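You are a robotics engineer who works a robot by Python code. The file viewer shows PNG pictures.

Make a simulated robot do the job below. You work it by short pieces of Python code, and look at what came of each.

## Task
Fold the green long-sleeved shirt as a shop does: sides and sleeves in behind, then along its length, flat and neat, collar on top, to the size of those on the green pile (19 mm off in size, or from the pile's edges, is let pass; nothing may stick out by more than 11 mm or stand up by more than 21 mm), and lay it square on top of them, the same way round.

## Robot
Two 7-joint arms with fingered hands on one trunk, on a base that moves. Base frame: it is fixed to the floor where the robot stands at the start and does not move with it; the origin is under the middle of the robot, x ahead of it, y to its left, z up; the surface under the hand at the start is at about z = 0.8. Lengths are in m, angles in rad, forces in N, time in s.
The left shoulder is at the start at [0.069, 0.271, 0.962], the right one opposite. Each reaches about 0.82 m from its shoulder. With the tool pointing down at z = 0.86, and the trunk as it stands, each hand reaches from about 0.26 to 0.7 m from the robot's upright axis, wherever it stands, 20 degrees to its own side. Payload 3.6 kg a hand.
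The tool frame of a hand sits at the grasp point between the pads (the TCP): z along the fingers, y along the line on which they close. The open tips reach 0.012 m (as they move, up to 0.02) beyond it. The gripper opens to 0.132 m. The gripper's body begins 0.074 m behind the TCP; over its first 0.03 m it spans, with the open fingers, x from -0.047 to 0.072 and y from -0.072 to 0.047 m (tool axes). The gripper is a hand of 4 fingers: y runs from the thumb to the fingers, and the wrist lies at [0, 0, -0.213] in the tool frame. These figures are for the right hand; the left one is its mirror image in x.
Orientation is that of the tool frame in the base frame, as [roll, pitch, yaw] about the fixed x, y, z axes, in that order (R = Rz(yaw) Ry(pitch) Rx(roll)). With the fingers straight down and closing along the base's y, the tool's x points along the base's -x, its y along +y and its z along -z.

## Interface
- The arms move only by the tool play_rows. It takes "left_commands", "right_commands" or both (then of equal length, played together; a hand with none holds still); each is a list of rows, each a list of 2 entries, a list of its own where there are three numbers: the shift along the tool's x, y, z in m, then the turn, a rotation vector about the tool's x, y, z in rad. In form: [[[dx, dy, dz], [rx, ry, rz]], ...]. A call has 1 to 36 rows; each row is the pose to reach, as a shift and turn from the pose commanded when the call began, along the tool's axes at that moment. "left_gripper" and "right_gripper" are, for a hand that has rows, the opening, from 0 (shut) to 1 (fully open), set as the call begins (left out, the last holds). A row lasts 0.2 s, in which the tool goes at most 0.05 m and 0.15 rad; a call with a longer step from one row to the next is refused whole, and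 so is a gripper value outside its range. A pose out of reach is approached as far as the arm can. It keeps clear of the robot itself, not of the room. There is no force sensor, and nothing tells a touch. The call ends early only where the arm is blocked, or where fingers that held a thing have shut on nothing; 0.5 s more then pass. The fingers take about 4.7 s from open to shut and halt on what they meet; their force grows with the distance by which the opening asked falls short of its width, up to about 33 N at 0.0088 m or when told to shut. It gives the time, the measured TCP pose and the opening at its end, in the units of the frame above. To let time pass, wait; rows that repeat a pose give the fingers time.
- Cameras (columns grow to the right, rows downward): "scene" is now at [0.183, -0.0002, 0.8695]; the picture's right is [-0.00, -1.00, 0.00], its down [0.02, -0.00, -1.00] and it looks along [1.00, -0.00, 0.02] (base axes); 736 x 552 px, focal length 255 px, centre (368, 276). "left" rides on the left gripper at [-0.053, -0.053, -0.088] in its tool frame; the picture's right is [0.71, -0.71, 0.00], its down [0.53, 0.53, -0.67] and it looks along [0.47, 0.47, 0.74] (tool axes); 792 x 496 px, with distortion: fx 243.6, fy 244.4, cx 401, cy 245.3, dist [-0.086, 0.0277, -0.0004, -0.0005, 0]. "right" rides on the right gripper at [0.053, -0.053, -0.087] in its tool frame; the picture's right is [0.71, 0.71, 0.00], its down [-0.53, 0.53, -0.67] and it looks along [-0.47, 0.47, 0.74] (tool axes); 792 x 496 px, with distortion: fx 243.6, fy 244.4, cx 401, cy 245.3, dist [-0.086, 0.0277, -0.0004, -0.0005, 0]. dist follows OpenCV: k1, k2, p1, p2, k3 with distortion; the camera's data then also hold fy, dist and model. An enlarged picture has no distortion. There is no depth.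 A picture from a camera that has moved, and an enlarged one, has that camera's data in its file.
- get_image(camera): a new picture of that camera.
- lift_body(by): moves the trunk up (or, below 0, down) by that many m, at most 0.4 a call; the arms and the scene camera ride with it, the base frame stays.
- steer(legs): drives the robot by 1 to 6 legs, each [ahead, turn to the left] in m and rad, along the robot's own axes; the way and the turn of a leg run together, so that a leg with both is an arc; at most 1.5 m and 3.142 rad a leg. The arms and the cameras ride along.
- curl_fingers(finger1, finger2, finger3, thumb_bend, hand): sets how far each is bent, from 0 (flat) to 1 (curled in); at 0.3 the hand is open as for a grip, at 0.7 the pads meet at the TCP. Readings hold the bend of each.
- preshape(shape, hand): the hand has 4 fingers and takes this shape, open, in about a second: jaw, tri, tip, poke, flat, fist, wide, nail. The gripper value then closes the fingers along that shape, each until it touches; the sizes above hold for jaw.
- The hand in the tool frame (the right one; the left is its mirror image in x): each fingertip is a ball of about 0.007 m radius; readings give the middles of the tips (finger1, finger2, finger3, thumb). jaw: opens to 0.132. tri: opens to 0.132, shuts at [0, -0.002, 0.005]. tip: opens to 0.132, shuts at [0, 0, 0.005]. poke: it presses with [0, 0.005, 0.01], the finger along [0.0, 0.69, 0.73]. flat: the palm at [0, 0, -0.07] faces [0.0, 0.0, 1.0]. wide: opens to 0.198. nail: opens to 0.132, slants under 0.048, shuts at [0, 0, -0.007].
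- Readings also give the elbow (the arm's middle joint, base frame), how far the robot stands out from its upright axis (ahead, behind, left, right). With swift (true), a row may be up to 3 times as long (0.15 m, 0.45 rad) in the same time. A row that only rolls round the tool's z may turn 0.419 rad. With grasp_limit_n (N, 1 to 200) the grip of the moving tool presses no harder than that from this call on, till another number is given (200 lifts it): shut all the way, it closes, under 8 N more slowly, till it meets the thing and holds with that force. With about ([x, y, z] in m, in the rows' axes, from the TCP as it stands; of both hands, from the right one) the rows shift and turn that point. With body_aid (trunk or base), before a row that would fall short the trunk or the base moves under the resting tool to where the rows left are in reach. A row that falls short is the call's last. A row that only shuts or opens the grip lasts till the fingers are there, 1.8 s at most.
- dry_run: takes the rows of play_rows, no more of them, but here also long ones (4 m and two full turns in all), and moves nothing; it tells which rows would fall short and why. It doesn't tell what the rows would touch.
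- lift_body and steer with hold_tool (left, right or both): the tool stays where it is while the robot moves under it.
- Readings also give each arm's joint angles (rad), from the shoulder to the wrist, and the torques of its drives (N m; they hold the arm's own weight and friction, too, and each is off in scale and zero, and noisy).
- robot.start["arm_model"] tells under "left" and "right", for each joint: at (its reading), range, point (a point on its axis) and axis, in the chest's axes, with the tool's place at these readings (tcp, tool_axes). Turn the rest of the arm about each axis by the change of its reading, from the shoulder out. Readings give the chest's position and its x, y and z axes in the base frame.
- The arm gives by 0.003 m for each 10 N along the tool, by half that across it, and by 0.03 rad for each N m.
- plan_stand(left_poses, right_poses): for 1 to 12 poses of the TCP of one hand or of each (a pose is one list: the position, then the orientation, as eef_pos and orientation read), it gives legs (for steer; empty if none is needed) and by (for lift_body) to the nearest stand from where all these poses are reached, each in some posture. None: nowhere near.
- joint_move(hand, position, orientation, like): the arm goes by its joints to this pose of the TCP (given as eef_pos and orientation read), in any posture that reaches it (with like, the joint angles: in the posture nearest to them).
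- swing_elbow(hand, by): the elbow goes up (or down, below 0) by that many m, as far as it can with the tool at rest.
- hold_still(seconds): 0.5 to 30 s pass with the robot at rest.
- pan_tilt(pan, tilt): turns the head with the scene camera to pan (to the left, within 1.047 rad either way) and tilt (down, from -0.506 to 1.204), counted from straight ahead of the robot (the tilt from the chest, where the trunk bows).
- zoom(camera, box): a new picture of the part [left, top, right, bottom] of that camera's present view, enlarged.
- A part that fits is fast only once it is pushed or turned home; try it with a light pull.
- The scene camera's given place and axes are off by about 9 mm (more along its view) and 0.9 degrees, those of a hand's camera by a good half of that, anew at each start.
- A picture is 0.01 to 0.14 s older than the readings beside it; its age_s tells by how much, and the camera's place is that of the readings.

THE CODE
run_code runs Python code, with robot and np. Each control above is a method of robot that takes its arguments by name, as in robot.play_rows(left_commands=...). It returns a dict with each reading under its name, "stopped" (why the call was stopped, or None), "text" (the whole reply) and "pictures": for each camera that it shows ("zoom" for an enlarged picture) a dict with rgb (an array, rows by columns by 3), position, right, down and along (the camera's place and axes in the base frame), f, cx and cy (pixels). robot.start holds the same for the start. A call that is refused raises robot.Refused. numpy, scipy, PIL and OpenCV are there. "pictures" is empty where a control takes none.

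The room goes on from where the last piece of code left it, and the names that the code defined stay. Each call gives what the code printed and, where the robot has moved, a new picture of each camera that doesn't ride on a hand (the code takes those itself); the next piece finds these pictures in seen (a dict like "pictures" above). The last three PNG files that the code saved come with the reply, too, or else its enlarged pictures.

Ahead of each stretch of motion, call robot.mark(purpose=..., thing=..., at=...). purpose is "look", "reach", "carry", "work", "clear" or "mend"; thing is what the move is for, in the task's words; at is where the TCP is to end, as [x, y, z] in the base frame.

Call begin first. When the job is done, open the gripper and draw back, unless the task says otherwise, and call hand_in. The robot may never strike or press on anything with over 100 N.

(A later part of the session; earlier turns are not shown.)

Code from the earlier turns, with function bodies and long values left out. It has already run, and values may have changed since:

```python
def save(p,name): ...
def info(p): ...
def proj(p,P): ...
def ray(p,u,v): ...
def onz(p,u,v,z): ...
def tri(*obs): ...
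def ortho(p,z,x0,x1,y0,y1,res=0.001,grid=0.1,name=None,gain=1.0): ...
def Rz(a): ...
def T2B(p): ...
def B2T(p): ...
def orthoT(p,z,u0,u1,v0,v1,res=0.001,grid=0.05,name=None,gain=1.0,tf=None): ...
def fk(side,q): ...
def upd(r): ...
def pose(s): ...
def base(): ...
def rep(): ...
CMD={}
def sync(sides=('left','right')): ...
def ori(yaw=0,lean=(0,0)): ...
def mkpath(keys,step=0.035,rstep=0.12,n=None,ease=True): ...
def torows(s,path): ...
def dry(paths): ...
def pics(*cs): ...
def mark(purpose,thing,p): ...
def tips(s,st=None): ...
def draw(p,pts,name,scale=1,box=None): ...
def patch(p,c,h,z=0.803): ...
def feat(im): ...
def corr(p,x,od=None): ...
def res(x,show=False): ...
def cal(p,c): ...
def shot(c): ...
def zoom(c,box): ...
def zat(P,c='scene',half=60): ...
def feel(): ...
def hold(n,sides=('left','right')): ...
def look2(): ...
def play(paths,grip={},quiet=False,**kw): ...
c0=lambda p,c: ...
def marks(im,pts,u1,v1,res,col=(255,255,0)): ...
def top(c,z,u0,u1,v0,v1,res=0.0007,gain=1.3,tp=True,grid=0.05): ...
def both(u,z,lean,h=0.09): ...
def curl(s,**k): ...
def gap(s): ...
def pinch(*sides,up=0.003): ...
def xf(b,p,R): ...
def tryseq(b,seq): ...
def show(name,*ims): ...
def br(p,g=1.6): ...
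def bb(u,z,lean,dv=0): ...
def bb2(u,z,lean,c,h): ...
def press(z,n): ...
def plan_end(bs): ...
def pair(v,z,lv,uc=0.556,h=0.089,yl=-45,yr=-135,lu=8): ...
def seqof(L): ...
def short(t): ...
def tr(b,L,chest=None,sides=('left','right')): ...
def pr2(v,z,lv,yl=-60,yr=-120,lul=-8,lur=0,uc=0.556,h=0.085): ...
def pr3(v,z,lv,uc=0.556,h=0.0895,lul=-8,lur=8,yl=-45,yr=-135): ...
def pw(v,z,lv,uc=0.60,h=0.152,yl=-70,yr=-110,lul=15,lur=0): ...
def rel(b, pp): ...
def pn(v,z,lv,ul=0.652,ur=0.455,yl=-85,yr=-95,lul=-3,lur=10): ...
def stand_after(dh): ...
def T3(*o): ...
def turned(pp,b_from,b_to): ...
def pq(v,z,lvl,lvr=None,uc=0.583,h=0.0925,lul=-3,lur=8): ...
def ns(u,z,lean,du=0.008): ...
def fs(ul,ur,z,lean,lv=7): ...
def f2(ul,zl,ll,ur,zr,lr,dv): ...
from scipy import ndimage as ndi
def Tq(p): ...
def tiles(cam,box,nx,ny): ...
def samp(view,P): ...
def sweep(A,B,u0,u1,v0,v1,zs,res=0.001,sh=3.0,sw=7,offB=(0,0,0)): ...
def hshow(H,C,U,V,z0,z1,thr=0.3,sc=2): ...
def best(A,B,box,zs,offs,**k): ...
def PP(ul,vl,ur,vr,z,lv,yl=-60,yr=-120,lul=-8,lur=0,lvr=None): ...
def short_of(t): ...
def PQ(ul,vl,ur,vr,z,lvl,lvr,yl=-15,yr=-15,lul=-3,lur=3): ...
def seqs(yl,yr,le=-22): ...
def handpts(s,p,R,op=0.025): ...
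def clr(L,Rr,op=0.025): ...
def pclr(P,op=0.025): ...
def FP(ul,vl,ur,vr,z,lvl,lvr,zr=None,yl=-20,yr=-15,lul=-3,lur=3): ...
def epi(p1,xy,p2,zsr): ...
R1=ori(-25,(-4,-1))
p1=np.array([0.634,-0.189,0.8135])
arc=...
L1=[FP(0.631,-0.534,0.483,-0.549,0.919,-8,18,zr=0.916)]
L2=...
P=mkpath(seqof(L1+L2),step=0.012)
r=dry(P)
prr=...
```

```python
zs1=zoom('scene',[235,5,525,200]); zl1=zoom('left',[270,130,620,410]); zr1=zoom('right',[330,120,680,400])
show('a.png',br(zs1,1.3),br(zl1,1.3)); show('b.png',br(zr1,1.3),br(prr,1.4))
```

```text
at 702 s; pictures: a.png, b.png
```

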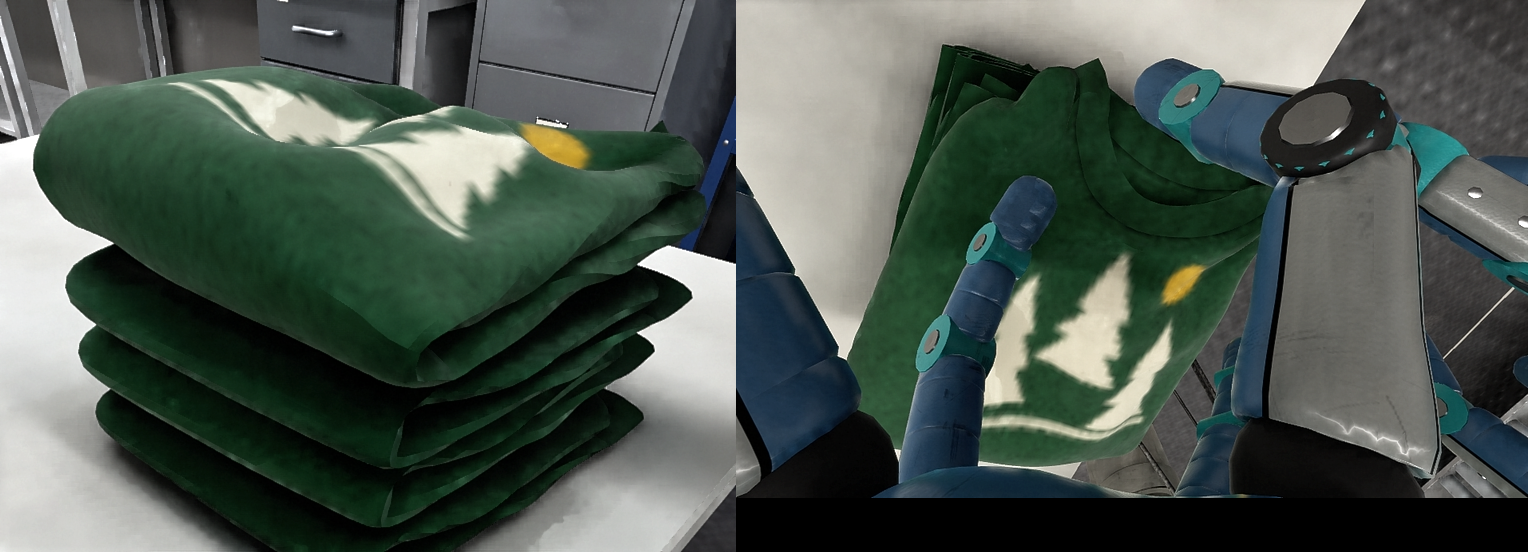

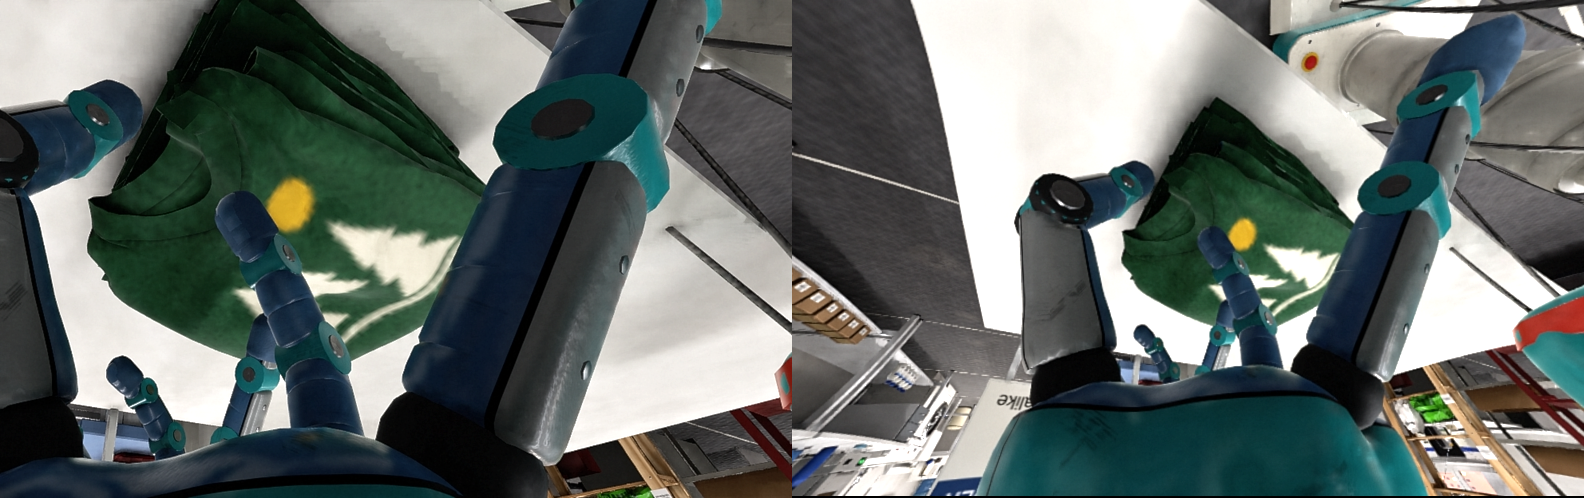

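```python
print('sun',T3((zs1,555,147),(zl1,447,285),(zr1,291,206)))
print('near tree tip',T3((zl1,435,321),(zr1,327,224)))
print('far neck tip',T3((zl1,363,58),(zr1,89,198)))
print('near neck tip',T3((zs1,662,121),(zr1,158,108)))
print('bar near end',T3((zs1,468,238),(zl1,405,417)))
print('far tree tip',T3((zl1,299,274),(zr1,234,291)))
print('neck front low',T3((zl1,425,205),(zr1,205,195)))
print('near fold corner',[ (lambda o,d:(o+d*(u-o[0])/d[0]).round(3))(*ray(Tq(zs1),418,360)) for u in (0.468,0.472,0.476)])
VL=tiles('left',[270,140,560,410],2,2); VR=tiles('right',[350,110,600,340],2,2); VS=tiles('scene',[240,20,520,160],2,1)
zz=np.arange(0.87,0.96,0.001); box=(0.45,0.68,-0.61,-0.34)
H,C,U,V,R_=best(VL,VR,box,zz,[(0,d,0) for d in (-0.003,-0.0015,0,0.0015,0.003)],sw=6)
show('a.png',hshow(H,C,U,V,0.88,0.95,0.35,sc=3))
```

```text
sun (array([ 0.5165, -0.5092,  0.914 ]), [0.0019, 0.0011, 0.0022])
near tree tip (array([ 0.515 , -0.4899,  0.9212]), [0.0008, 0.0008])
far neck tip (array([ 0.5976, -0.5938,  0.8773]), [0.0015, 0.0015])
near neck tip (array([ 0.5069, -0.5877,  0.9076]), [0.0017, 0.0017])
bar near end (array([ 0.4855, -0.4092,  0.9139]), [0.0001, 0.0001])
far tree tip (array([ 0.5948, -0.4935,  0.9142]), [0.0009, 0.0009])
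neck front low (array([ 0.5433, -0.5435,  0.901 ]), [0.0003, 0.0003])
near fold corner [array([ 0.468, -0.365,  0.9  ]), array([ 0.472, -0.371,  0.897]), array([ 0.476, -0.377,  0.893])]
[(np.float32(14.3), (0, -0.003, 0)), (np.float32(14.8), (0, -0.0015, 0)), (np.float32(24.5), (0, 0, 0)), (np.float32(40.6), (0, 0.0015, 0)), (np.float32(25.7), (0, 0.003, 0))]
at 702 s; pictures: a.png
```

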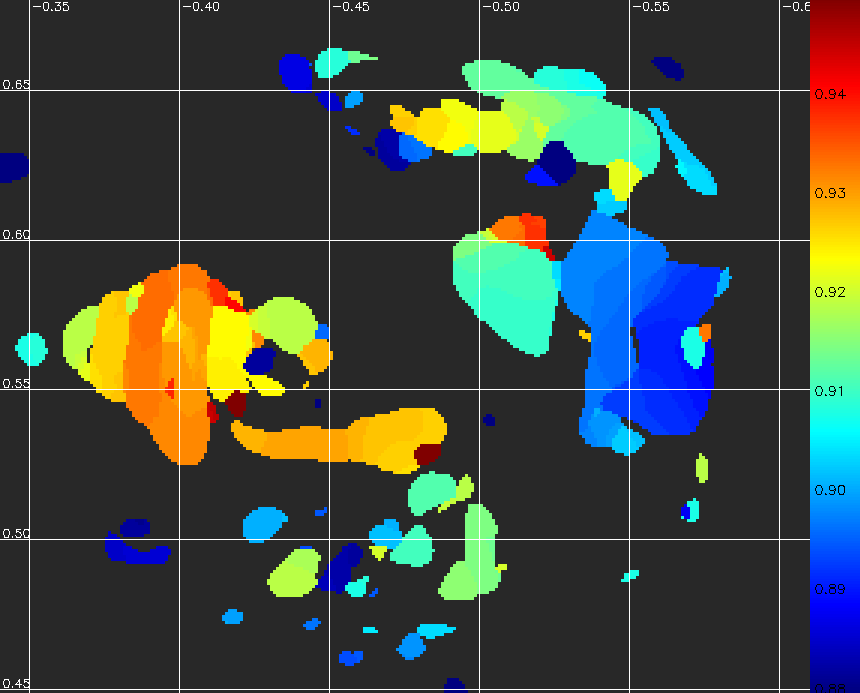

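```python
curl('left',thumb_bend=0.68,finger2=0.68); curl('right',thumb_bend=0.68,finger2=0.68)
k2=dict(yl=-22,yr=-18,lul=-4,lur=4)
L=[FP(0.625,-0.44,0.492,-0.44,0.975,-10,-5,**k2),FP(0.625,-0.408,0.494,-0.408,0.958,-6,-5,zr=0.946,**k2),FP(0.625,-0.405,0.494,-0.405,0.928,-5,-5,zr=0.914,**k2)]
P=mkpath(seqof(L),step=0.025); print(pclr(P,0.01)); r=dry(P)
if 'every row' in r['text']:
    mark('work','green shirt: roll the top half back and flatten the fold',L[-1][1][0])
    play(P,quiet=True); feel()
    pl=shot('left'); prr=shot('right'); A0=(pl,prr)
    show('a.png',br(zoom('scene',[220,0,560,255]),2.0),br(pl,1.7))
    show('b.png',br(prr,1.7))
```

```text
curl left [[9.7, 5.1], [-9.4, 6.3]] [0.0, 0.69, 0.01, 0.68] 
 curl right [[9.3, 4.8], [-9.6, 5.2]] [0.0, 0.68, 0.02, 0.68] 
(0.007, 0, 2)
DRY 10 every row is in reach
left fingertips at the last pose, as now bent (base frame): [[0.797, -0.269, 0.937], [0.701, -0.247, 0.922], [0.604, -0.238, 0.943], [0.698, -0.265, 0.923]]
right fingertips at the last pose, as now bent (base frame): [[0.473, -0.275, 0.917], [0.573, -0.275, 0.909], [0.668, -0.292, 0.934], [0.572, -0.294, 0.909]]
  left cmd [ 0.625 -0.405  0.928] err [0.2 0.4 0. ] tips [[9.7, 5.1], [-9.4, 6.3]] w 0.0855 tq [14.08, 4.21, 5.73, -0.82]
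  right cmd [ 0.494 -0.405  0.914] err [0.2 0.1 0.4] tips [[9.3, 4.8], [-10.3, 5.1]] w 0.0858 tq [16.73, 3.69, 4.64, -0.09]
at 706 s; pictures: scene, a.png, b.png
```

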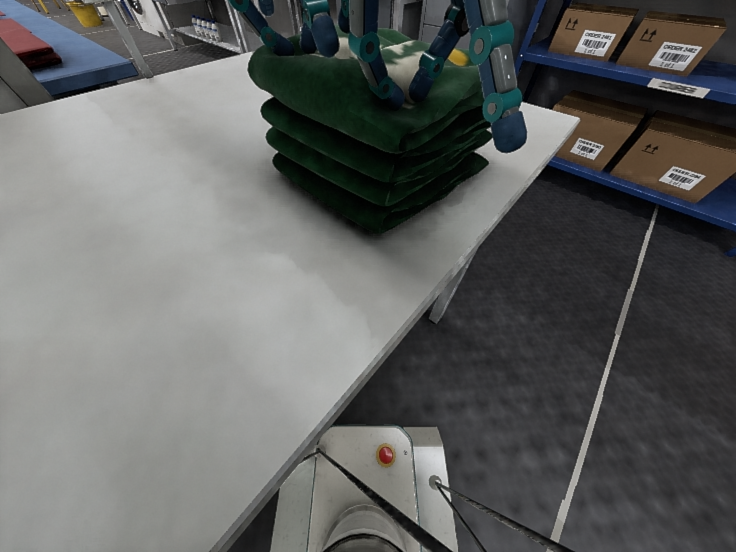

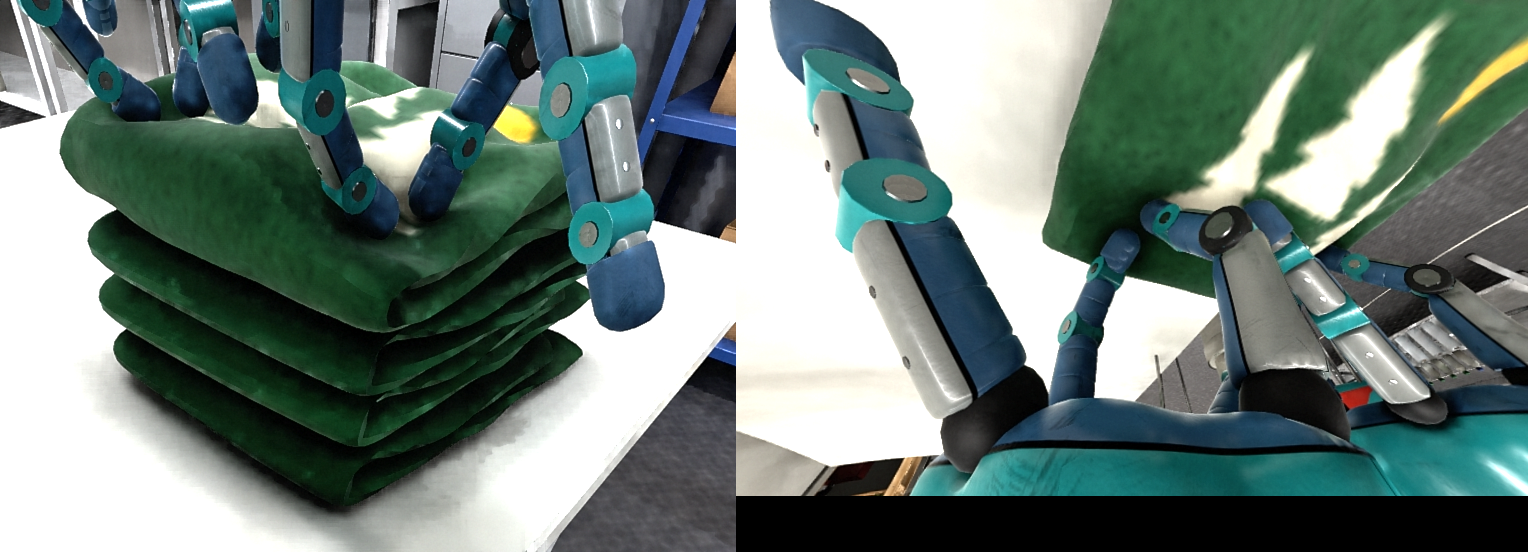

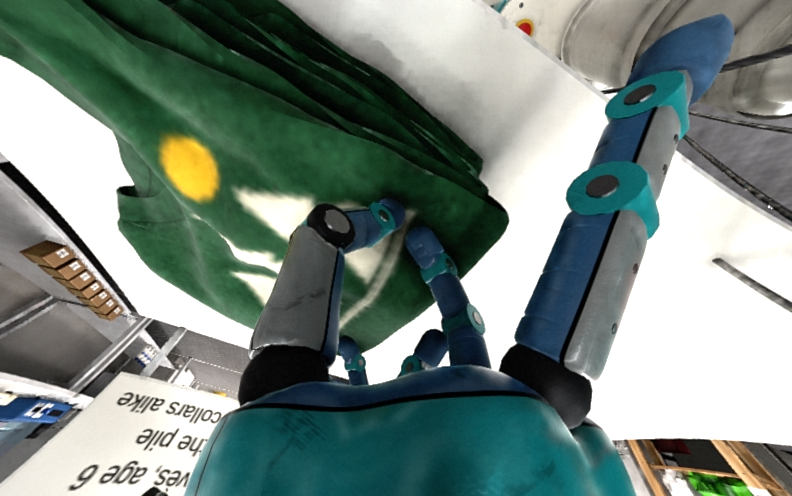

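```python
L=[FP(0.625,-0.387,0.494,-0.387,0.926,-5,-5,zr=0.913,**k2)]
play(mkpath(seqof(L),step=0.005),quiet=True); feel()
pl=shot('left'); prr=shot('right')
def sun(p):
    rgb=p['rgb'].astype(float); m=(rgb[...,0]>1.7*rgb[...,2]+20)&(rgb[...,0]>rgb[...,1]*0.95)&(rgb[...,1]>0.55*rgb[...,0])&(rgb[...,0]>80)
    lab,n=ndi.label(m)
    if not n: return None
    i=np.argmax(ndi.sum(m,lab,range(1,n+1)))+1; y,x=ndi.center_of_mass(lab==i); return (p,x,y)
print('sun before',B2T(onz(*sun(A0[1]),0.914)),'after',B2T(onz(*sun(prr),0.914)))
show('a.png',br(zoom('scene',[220,0,560,255]),2.0),br(pl,1.7))
show('b.png',top(A0[1],0.90,0.42,0.66,-0.61,-0.33,res=0.0005,gain=1.9),top(prr,0.90,0.42,0.66,-0.61,-0.33,res=0.0005,gain=1.9))
```

```text
left cmd [ 0.625 -0.387  0.926] err [ 0.2 -0.7 -0.3] tips [[9.7, 5.1], [-9.4, 6.3]] w 0.0855 tq [13.69, 4.93, 5.7, -0.72]
  right cmd [ 0.494 -0.387  0.913] err [ 0.5  0.1 -0.1] tips [[9.3, 4.8], [-10.3, 5.1]] w 0.0858 tq [17.31, 2.86, 4.67, -0.06]
sun before [ 0.5142 -0.5067  0.914 ] after [ 0.518  -0.5031  0.914 ]
at 709 s; pictures: scene, a.png, b.png
```

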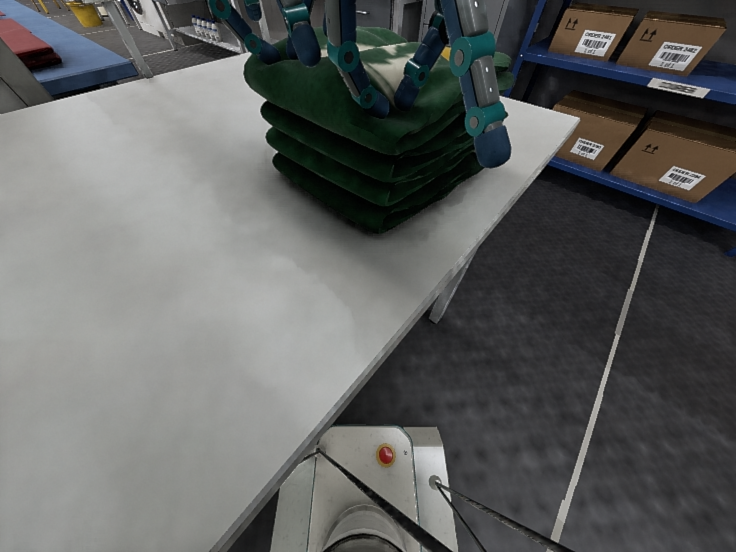

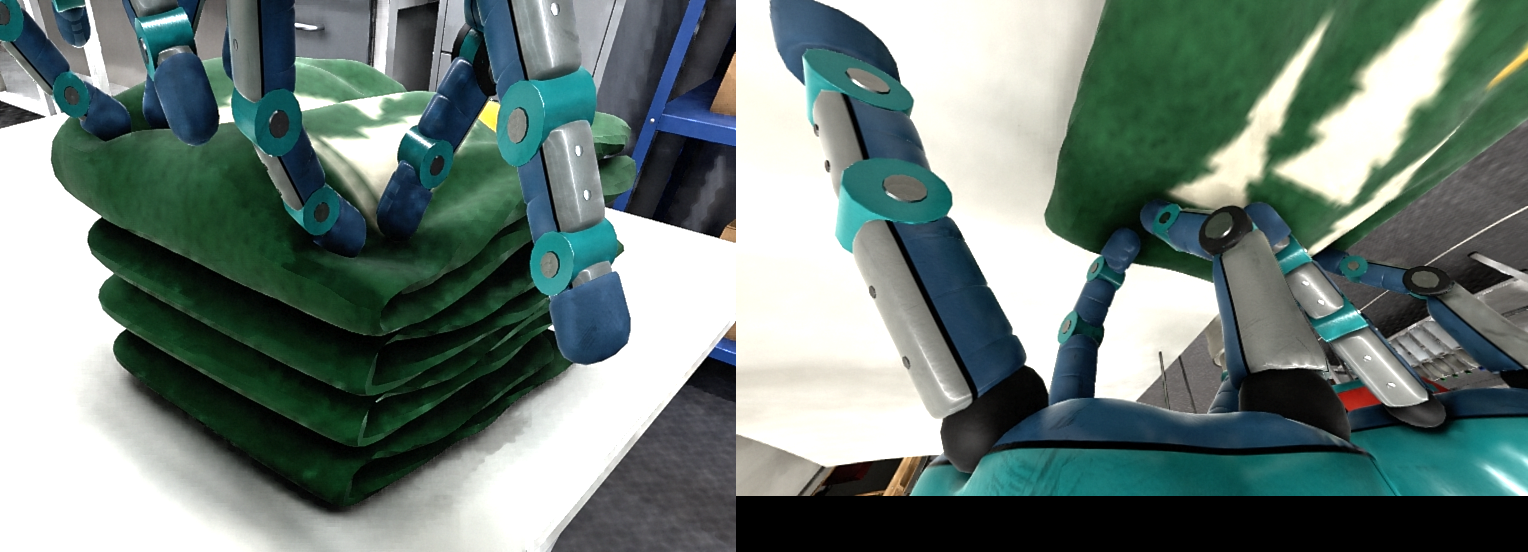

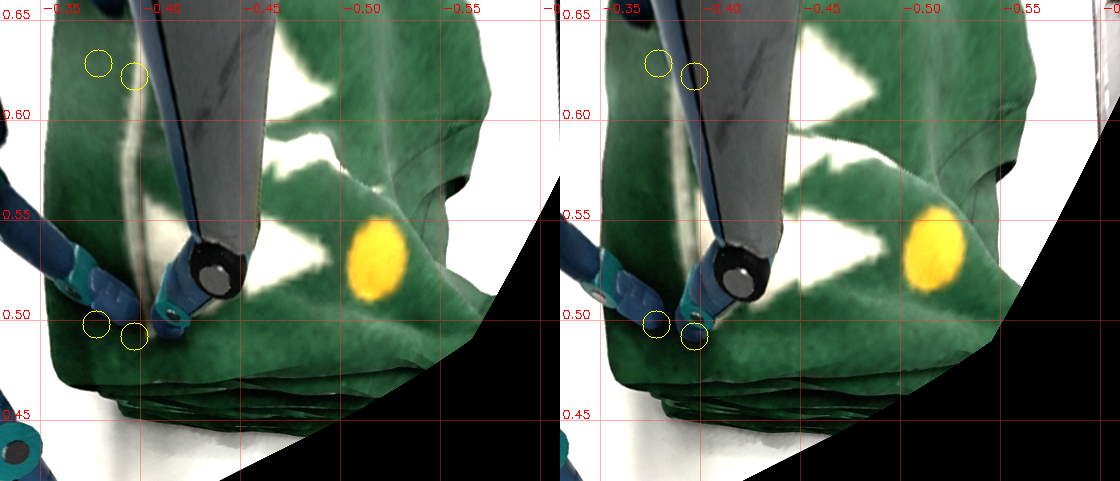

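```python
L=[FP(0.625,-0.392,0.495,-0.392,0.945,-5,-4,zr=0.932,**k2),FP(0.625,-0.405,0.496,-0.405,0.948,-3,-2,zr=0.935,**k2)]
play(mkpath(seqof(L),step=0.014),quiet=True)
curl('left',thumb_bend=0.62,finger2=0.62); curl('right',thumb_bend=0.62,finger2=0.62)
pl=shot('left'); prr=shot('right'); zsA=zoom('scene',[220,0,560,255])
print('sun',T3(sun(pl),sun(prr)) if sun(pl) else None, B2T(onz(*sun(prr),0.914)))
L=[FP(0.625,-0.405,0.496,-0.405,0.918,-2,-1,zr=0.909,**k2)]
P=mkpath(seqof(L),step=0.012); print(pclr(P,0.02)); play(P,quiet=True); feel()
pinch('left','right')
pl2=shot('left'); pr2_=shot('right')
print('sun',B2T(onz(*sun(pr2_),0.914)))
show('a.png',br(zsA,2.0),br(zoom('scene',[220,0,560,255]),2.0)); show('b.png',br(pl2,1.7),br(pr2_,1.7))
```

```text
curl left [[19.3, 5.1], [-19.7, 4.6]] [0.0, 0.63, 0.01, 0.62] 
 curl right [[20.3, 4.5], [-19.5, 5.4]] [0.0, 0.62, 0.02, 0.62] 
sun (array([ 0.5203, -0.5076,  0.9129]), [0.0029, 0.0029]) [ 0.5186 -0.5036  0.914 ]
(0.005, 0, 2)
  left cmd [ 0.625 -0.405  0.918] err [-0.5 -0.5  1. ] tips [[18.7, 4.0], [-19.7, 4.6]] w 0.0868 tq [13.76, 4.07, 5.05, -0.92]
  right cmd [ 0.496 -0.405  0.909] err [0.  0.3 0.6] tips [[20.3, 4.5], [-19.5, 5.4]] w 0.0874 tq [17.18, 2.64, 4.33, -0.07]
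 curl left [[10.3, 2.3], [-3.8, 2.9]] [0.0, 0.7, 0.01, 0.68] 
 curl right [[8.0, 2.0], [0.3, 0.7]] [0.0, 0.71, 0.02, 0.73] 
gaps [np.float64(0.0141), np.float64(0.0078)]
sun [ 0.5299 -0.5     0.914 ]
at 719 s; pictures: scene, a.png, b.png
```

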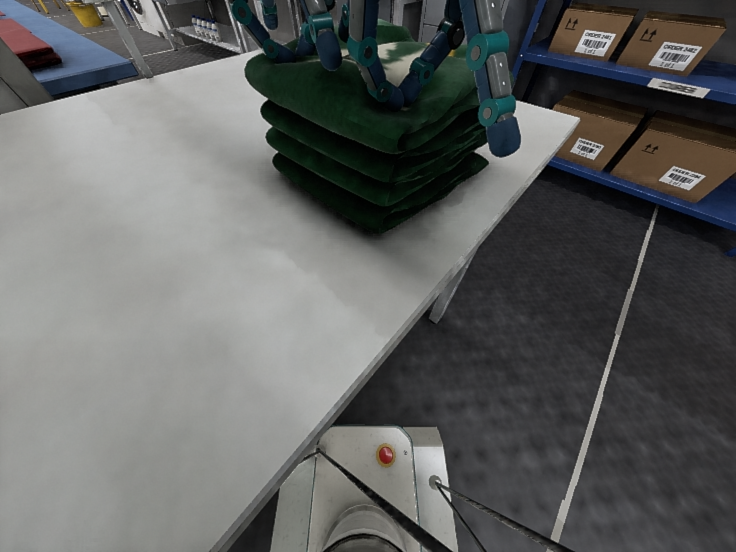

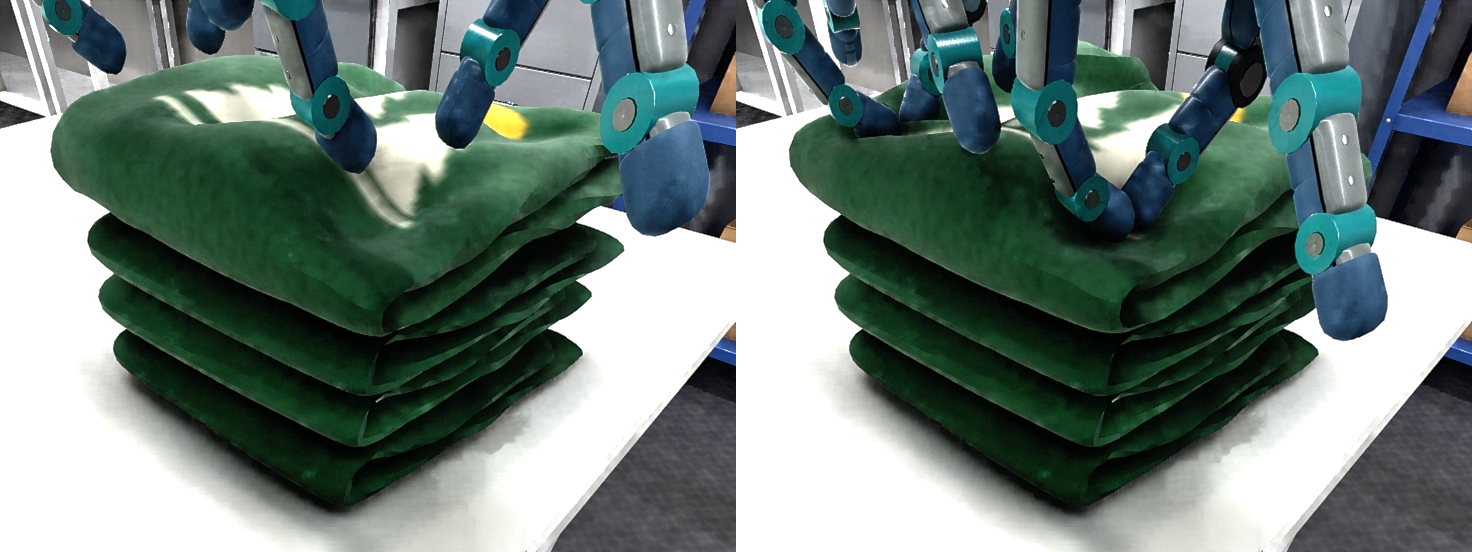

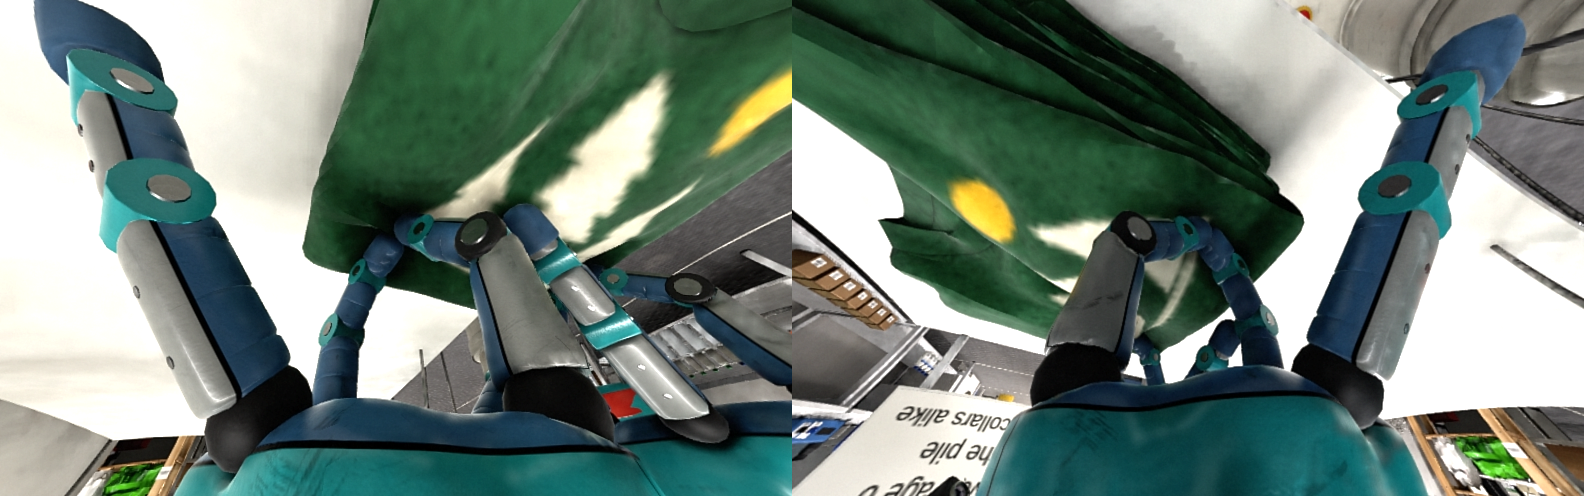

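```python
R1=CMD['right'][1]
play(mkpath({'right':[([0.496,-0.405,0.92],R1)]},step=0.012),quiet=True)
curl('right',thumb_bend=0.62,finger2=0.62)
play(mkpath({'right':[([0.496,-0.405,0.9025],R1)]},step=0.01),quiet=True); feel()
pinch('right')
pl2=shot('left'); pr2_=shot('right')
print('sun',T3(sun(pl2),sun(pr2_)))
show('a.png',br(zoom('scene',[220,0,560,255]),2.0)); show('b.png',br(pl2,1.7),br(pr2_,1.7))
```

```text
curl right [[19.6, 5.2], [-19.5, 5.1]] [0.0, 0.62, 0.02, 0.62] 
  left cmd [ 0.625 -0.405  0.918] err [-0.6 -0.4  0.7] tips [[10.3, 2.3], [-3.8, 2.9]] w 0.0845 tq [14.14, 4.49, 5.37, -0.95]
  right cmd [ 0.496  -0.405   0.9025] err [0.2 0.3 1.5] tips [[19.6, 5.2], [-19.5, 5.1]] w 0.0871 tq [15.44, 3.15, 3.65, 0.15]
 curl right [[8.1, 2.5], [-0.5, 0.8]] [0.0, 0.71, 0.02, 0.73] 
gaps [np.float64(0.0089)]
sun (array([ 0.5261, -0.4982,  0.9166]), [0.0014, 0.0014])
at 725 s; pictures: scene, a.png, b.png
```

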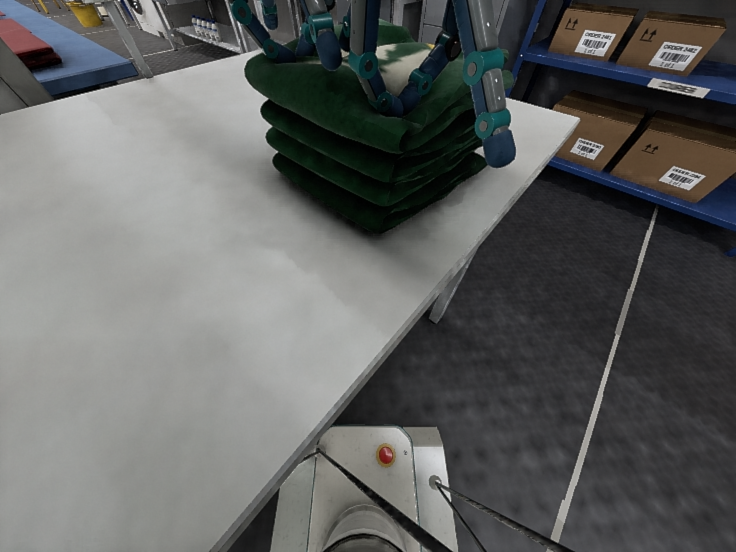

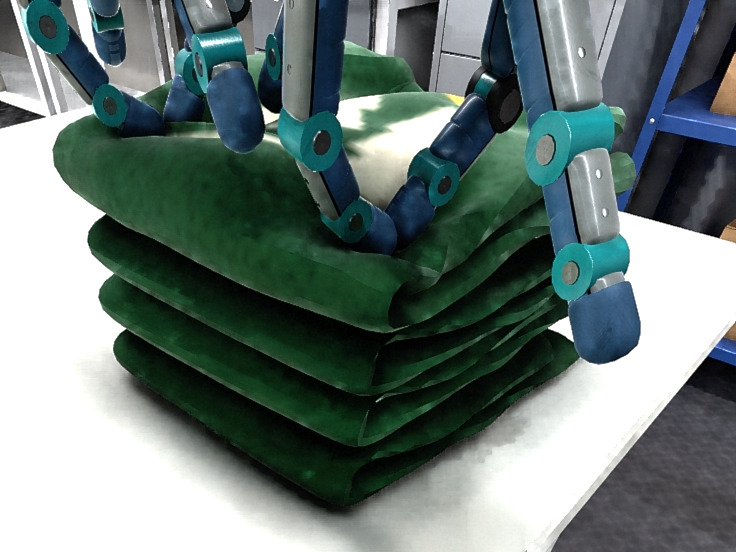

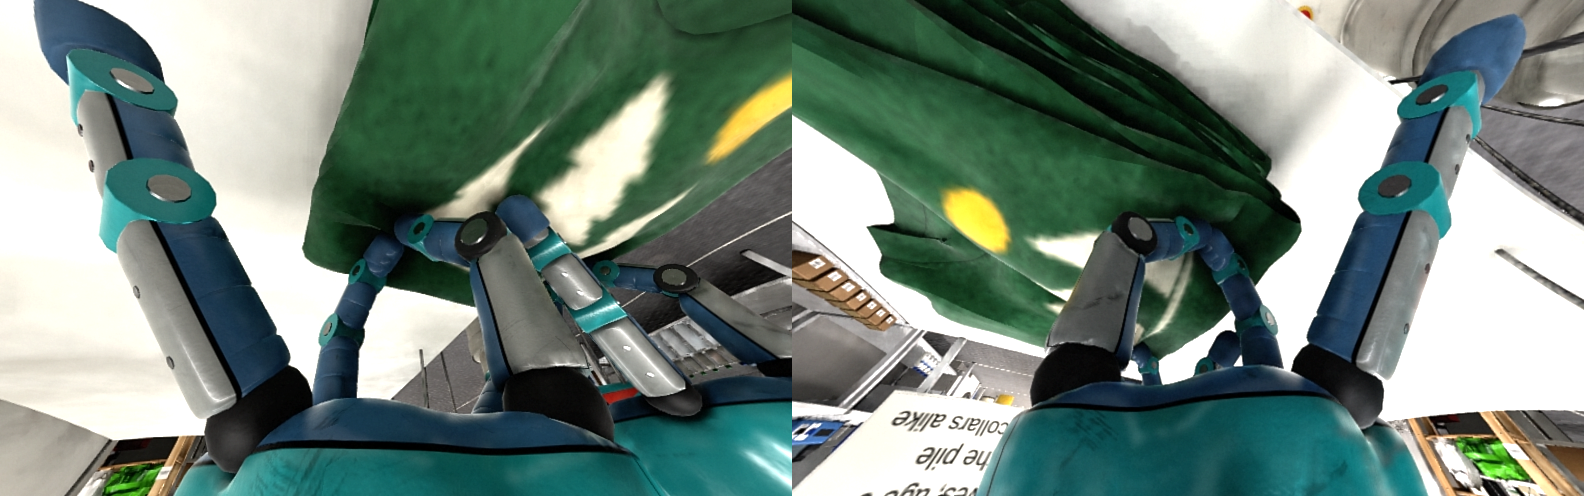

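```python
play(mkpath({'right':[([0.495,-0.392,0.9015],R1)]},step=0.004),quiet=True); feel()
pl2=shot('left'); pr2_=shot('right')
print('sun',T3(sun(pl2),sun(pr2_)))
show('a.png',br(zoom('scene',[220,0,560,255]),2.0)); show('b.png',br(pl2,1.7),br(pr2_,1.7))
```

```text
left cmd [ 0.625 -0.405  0.918] err [-0.5 -0.4  0.6] tips [[10.3, 2.3], [-3.8, 2.9]] w 0.0845 tq [14.02, 4.7, 5.5, -1.14]
  right cmd [ 0.495  -0.392   0.9015] err [ 0.8 -0.4  0.4] tips [[8.1, 2.5], [-0.5, 0.8]] w 0.0845 tq [17.22, 2.6, 4.46, 0.29]
sun (array([ 0.5254, -0.4982,  0.9165]), [0.0012, 0.0012])
at 729 s; pictures: scene, a.png, b.png
```

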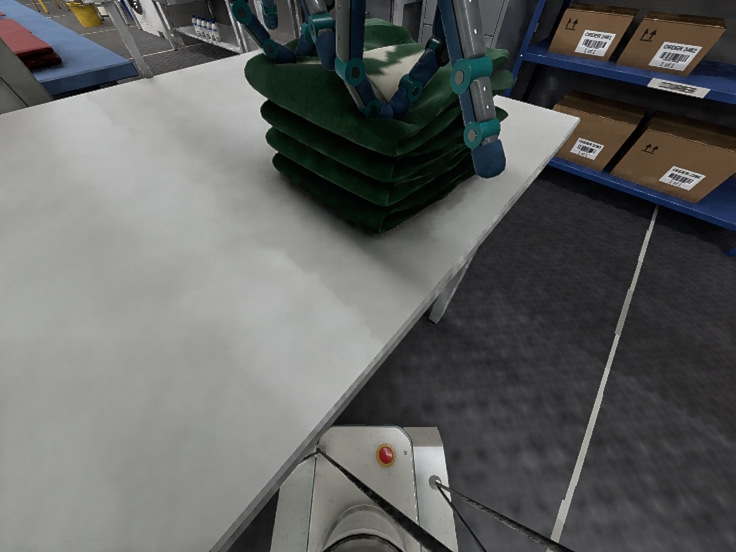

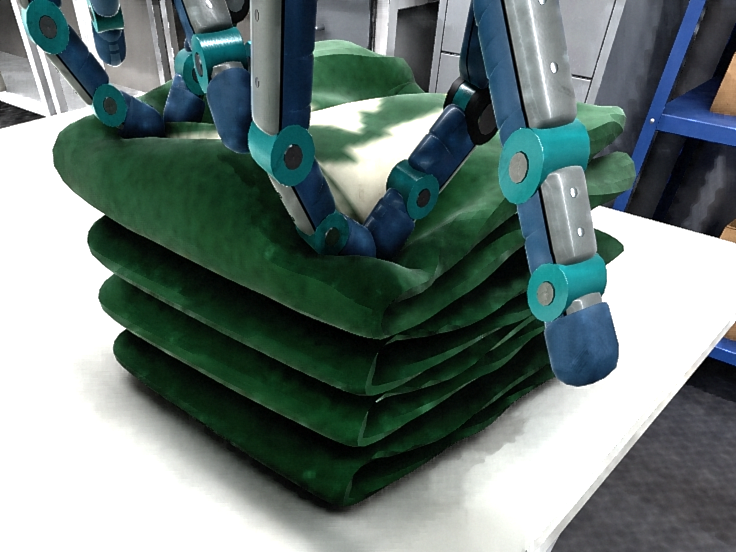

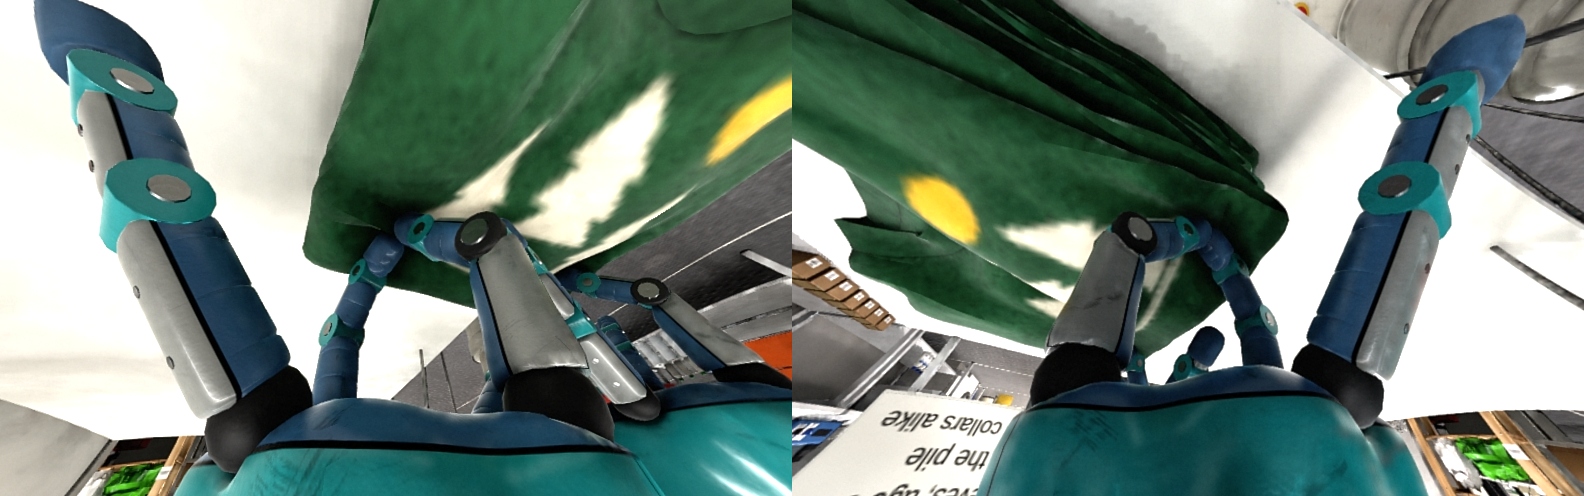

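```python
mark('clear','green shirt: top of the packet',[0.49,-0.53,0.985])
curl('left',finger2=0.60,thumb_bend=0.69)
L=[FP(0.625,-0.396,0.495,-0.392,0.921,-2,-1,zr=0.912,**k2),FP(0.625,-0.40,0.493,-0.40,0.96,-5,-3,zr=0.955,**k2),FP(0.63,-0.53,0.485,-0.54,0.99,-14,-2,**k2)]
P=mkpath(seqof(L),step=0.025); print(pclr(P,0.02)); r=dry(P)
if 'every row' in r['text']:
    play(P,quiet=True)
    ps=shot('scene'); pl=shot('left'); prr=shot('right')
    zs1=zoom('scene',[235,5,525,200]); zl1=zoom('left',[270,60,620,380]); zr1=zoom('right',[300,60,650,380])
    show('a.png',br(zs1,1.4),br(zl1,1.4)); show('c.png',br(zr1,1.4))
    show('b.png',top(pl,0.895,0.42,0.72,-0.61,-0.30,res=0.0005,gain=2.0),top(prr,0.895,0.42,0.72,-0.61,-0.30,res=0.0005,gain=1.8))
```

```text
curl left [[20.8, 5.1], [-6.7, 4.3]] [0.0, 0.62, 0.01, 0.69] 
(0.006, 5, 1)
DRY 10 every row is in reach
left fingertips at the last pose, as now bent (base frame): [[0.829, -0.388, 1.004], [0.736, -0.358, 0.98], [0.636, -0.357, 0.999], [0.731, -0.384, 0.987]]
right fingertips at the last pose, as now bent (base frame): [[0.494, -0.409, 0.995], [0.594, -0.41, 0.988], [0.69, -0.426, 1.009], [0.594, -0.418, 0.989]]
at 732 s; pictures: scene, a.png, c.png, b.png
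```

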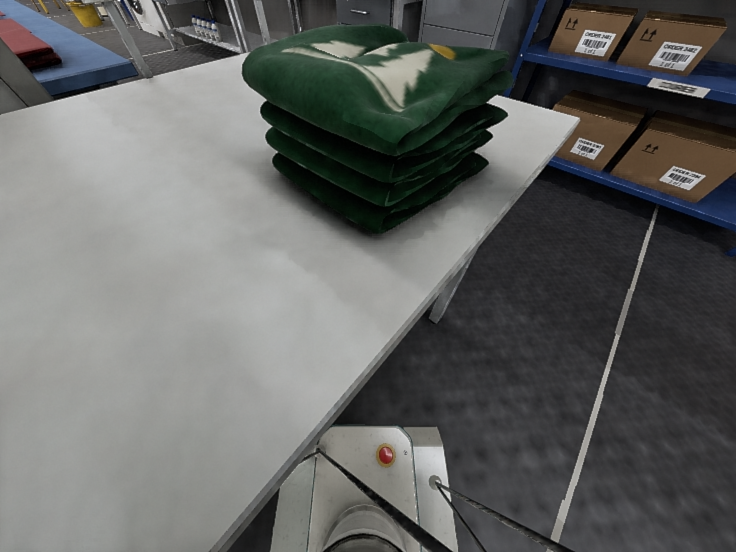

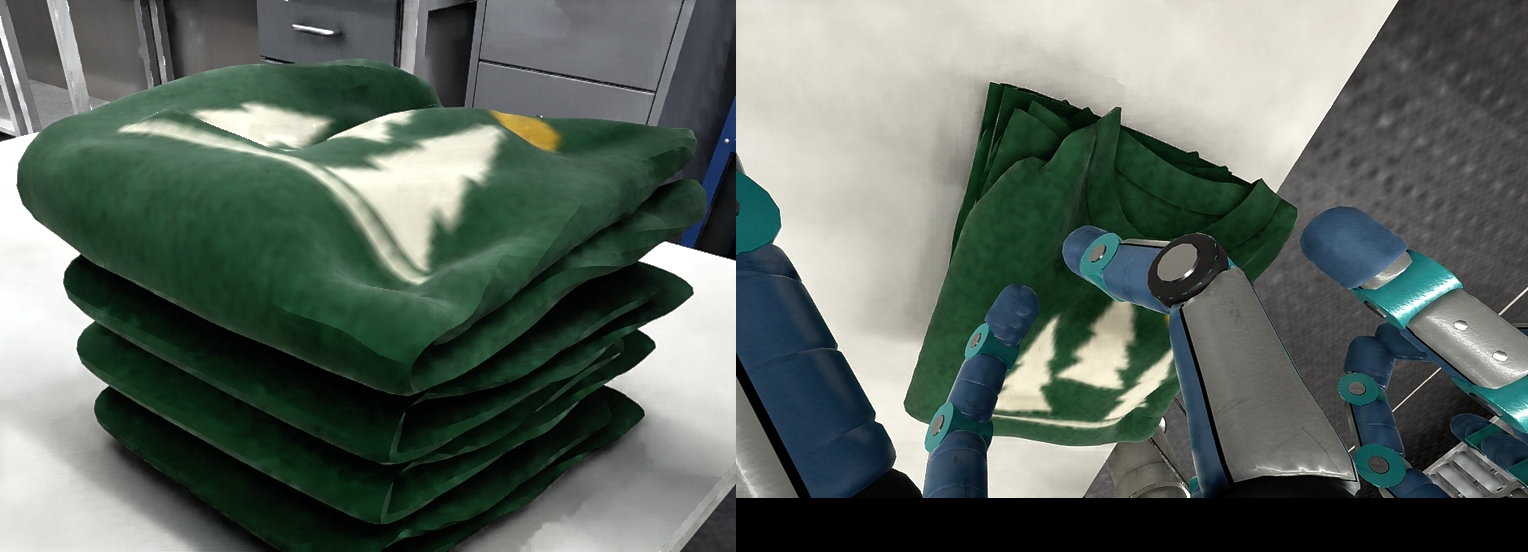

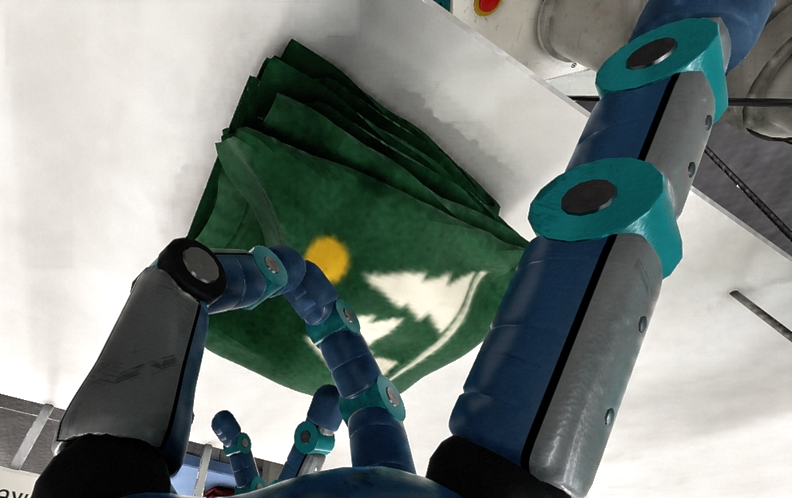

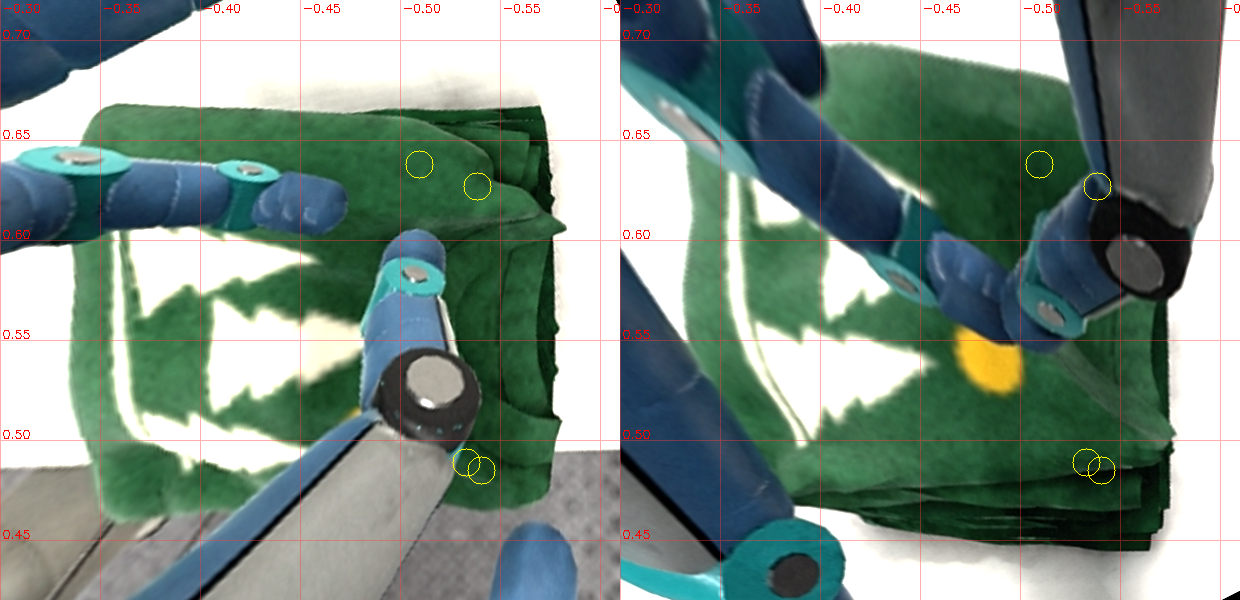

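```python
def sil(p,pts,us):
    for x,y in pts:
        o,d=ray(Tq(p),x,y); print((x,y),[(o+d*(u-o[0])/d[0]).round(3).tolist() for u in us])
sil(zs1,[(100,105),(180,72),(260,60),(320,64),(370,60),(420,80)],(0.62,0.635,0.65))
sil(zs1,[(18,180),(75,252)],(0.64,0.655,0.665))
sil(zs1,[(450,108),(380,118)],(0.53,0.545))
sil(zs1,[(412,378),(410,393)],(0.467,0.472))
print('near tip',T3((zl1,522,180),(zr1,216,146)))
print('near hem corner',T3((zs1,708,205),(zr1,278,93)))
print('near shoulder',T3((zs1,694,140),(zr1,243,127)))
print('pile near corner',T3((zs1,692,291),(zr1,275,56)))
print('bar near end',T3((zs1,425,283),(zr1,484,272)))
VL=tiles('left',[270,100,600,370],2,2); VR=tiles('right',[340,100,600,340],2,2); VS=tiles('scene',[240,20,520,160],2,1)
H,C,U,V,R_=best(VL,VR,box,zz,[(0,d,0) for d in (0,0.001,0.002)],sw=6)
H2,C2,U,V,R_=best(VS,VL,box,zz,[(d,0,0) for d in (-0.002,0,0.002)],sw=6)
show('a.png',hshow(H,C,U,V,0.88,0.95,0.35,sc=2),hshow(H2,C2,U,V,0.88,0.95,0.35,sc=2))
```

```text
(100, 105) [[0.62, -0.38, 0.927], [0.635, -0.39, 0.924], [0.65, -0.399, 0.92]]
(180, 72) [[0.62, -0.416, 0.931], [0.635, -0.427, 0.928], [0.65, -0.439, 0.924]]
(260, 60) [[0.62, -0.455, 0.929], [0.635, -0.469, 0.926], [0.65, -0.483, 0.922]]
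(320, 64) [[0.62, -0.489, 0.924], [0.635, -0.505, 0.92], [0.65, -0.521, 0.916]]
(370, 60) [[0.62, -0.521, 0.921], [0.635, -0.539, 0.917], [0.65, -0.557, 0.913]]
(420, 80) [[0.62, -0.559, 0.91], [0.635, -0.579, 0.905], [0.65, -0.599, 0.901]]
(18, 180) [[0.64, -0.353, 0.908], [0.655, -0.36, 0.904], [0.665, -0.365, 0.901]]
(75, 252) [[0.64, -0.367, 0.882], [0.655, -0.375, 0.877], [0.665, -0.38, 0.873]]
(450, 108) [[0.53, -0.457, 0.928], [0.545, -0.479, 0.922]]
(380, 118) [[0.53, -0.42, 0.931], [0.545, -0.439, 0.926]]
(412, 378) [[0.467, -0.362, 0.895], [0.472, -0.369, 0.89]]
(410, 393) [[0.467, -0.362, 0.891], [0.472, -0.369, 0.886]]
near tip (array([ 0.5068, -0.5781,  0.8905]), [0.0014, 0.0014])
near hem corner (array([ 0.4674, -0.5593,  0.891 ]), [0.0002, 0.0002])
near shoulder (array([ 0.4845, -0.5681,  0.9072]), [0.0006, 0.0006])
pile near corner (array([ 0.4618, -0.5664,  0.858 ]), [0.0001, 0.0001])
bar near end (array([ 0.4928, -0.3984,  0.9024]), [0.0015, 0.0015])
[(np.float32(16.4), (0, 0, 0)), (np.float32(32.2), (0, 0.001, 0)), (np.float32(45.0), (0, 0.002, 0))]
[(np.float32(18.3), (-0.002, 0, 0)), (np.float32(17.5), (0, 0, 0)), (np.float32(17.7), (0.002, 0, 0))]
at 732 s; pictures: a.png
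```

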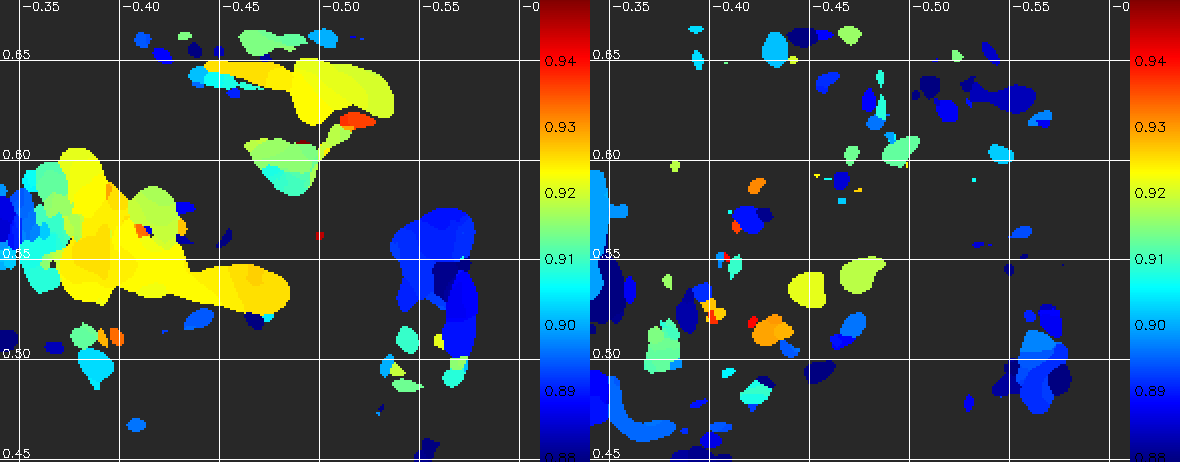

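```python
Lw=([0.665,-0.545,0.975],ori(-22,(-3,-14)))
Rr=ori(-10,(0,-2))
L=[(([0.65,-0.54,0.985],ori(-22,(-3,-14))),([0.53,-0.44,0.975],Rr)),(Lw,([0.548,-0.408,0.95],Rr))]
P=mkpath(seqof(L),step=0.03); print(pclr(P,0.02)); r=dry(P)
if 'every row' in r['text']:
    mark('reach','green shirt: top layer at the fold',[0.548,-0.408,0.91])
    play(P,quiet=True); curl('right',thumb_bend=0.62,finger2=0.62)
    B0=zoom('left',[330,40,680,300])
    play(mkpath({'right':[([0.548,-0.408,0.911],Rr)]},step=0.012),quiet=True); feel()
    pl=shot('left')
    show('a.png',br(zoom('scene',[220,0,560,255]),1.8),br(shot('right'),1.6))
    show('b.png',top(B0,0.89,0.44,0.69,-0.61,-0.45,res=0.0004,gain=2.2),top(pl,0.89,0.44,0.69,-0.61,-0.45,res=0.0004,gain=2.2))
```

```text
(-0.009, 0, 1)
DRY 7 every row is in reach
left fingertips at the last pose, as now bent (base frame): [[0.867, -0.395, 0.991], [0.774, -0.362, 0.964], [0.673, -0.365, 0.983], [0.769, -0.391, 0.972]]
right fingertips at the last pose, as now bent (base frame): [[0.526, -0.279, 0.962], [0.625, -0.267, 0.948], [0.723, -0.269, 0.962], [0.625, -0.275, 0.949]]
STOPPED stopped in row 6 (left hand): the arm was blocked; the commanded pose is now the measured one
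 curl right [[20.4, 4.9], [-20.2, 4.8]] [0.0, 0.62, 0.0, 0.62] 
STOPPED stopped in row 8 (left hand): the arm was blocked; the commanded pose is now the measured one
  left cmd [ 0.6527 -0.5283  0.9787] err [ 10.9  13.4 -16.6] tips [[24.3, 5.5], [-7.9, 5.3]] w 0.0851 tq [16.99, 5.07, 5.9, -0.88]
  right cmd [ 0.5388 -0.4475  0.9415] err [0. 0. 0.] tips [[20.4, 4.9], [-20.2, 4.8]] w 0.0874 tq [18.49, 2.37, 4.66, 0.23]
at 737 s; pictures: scene, a.png, b.png
```

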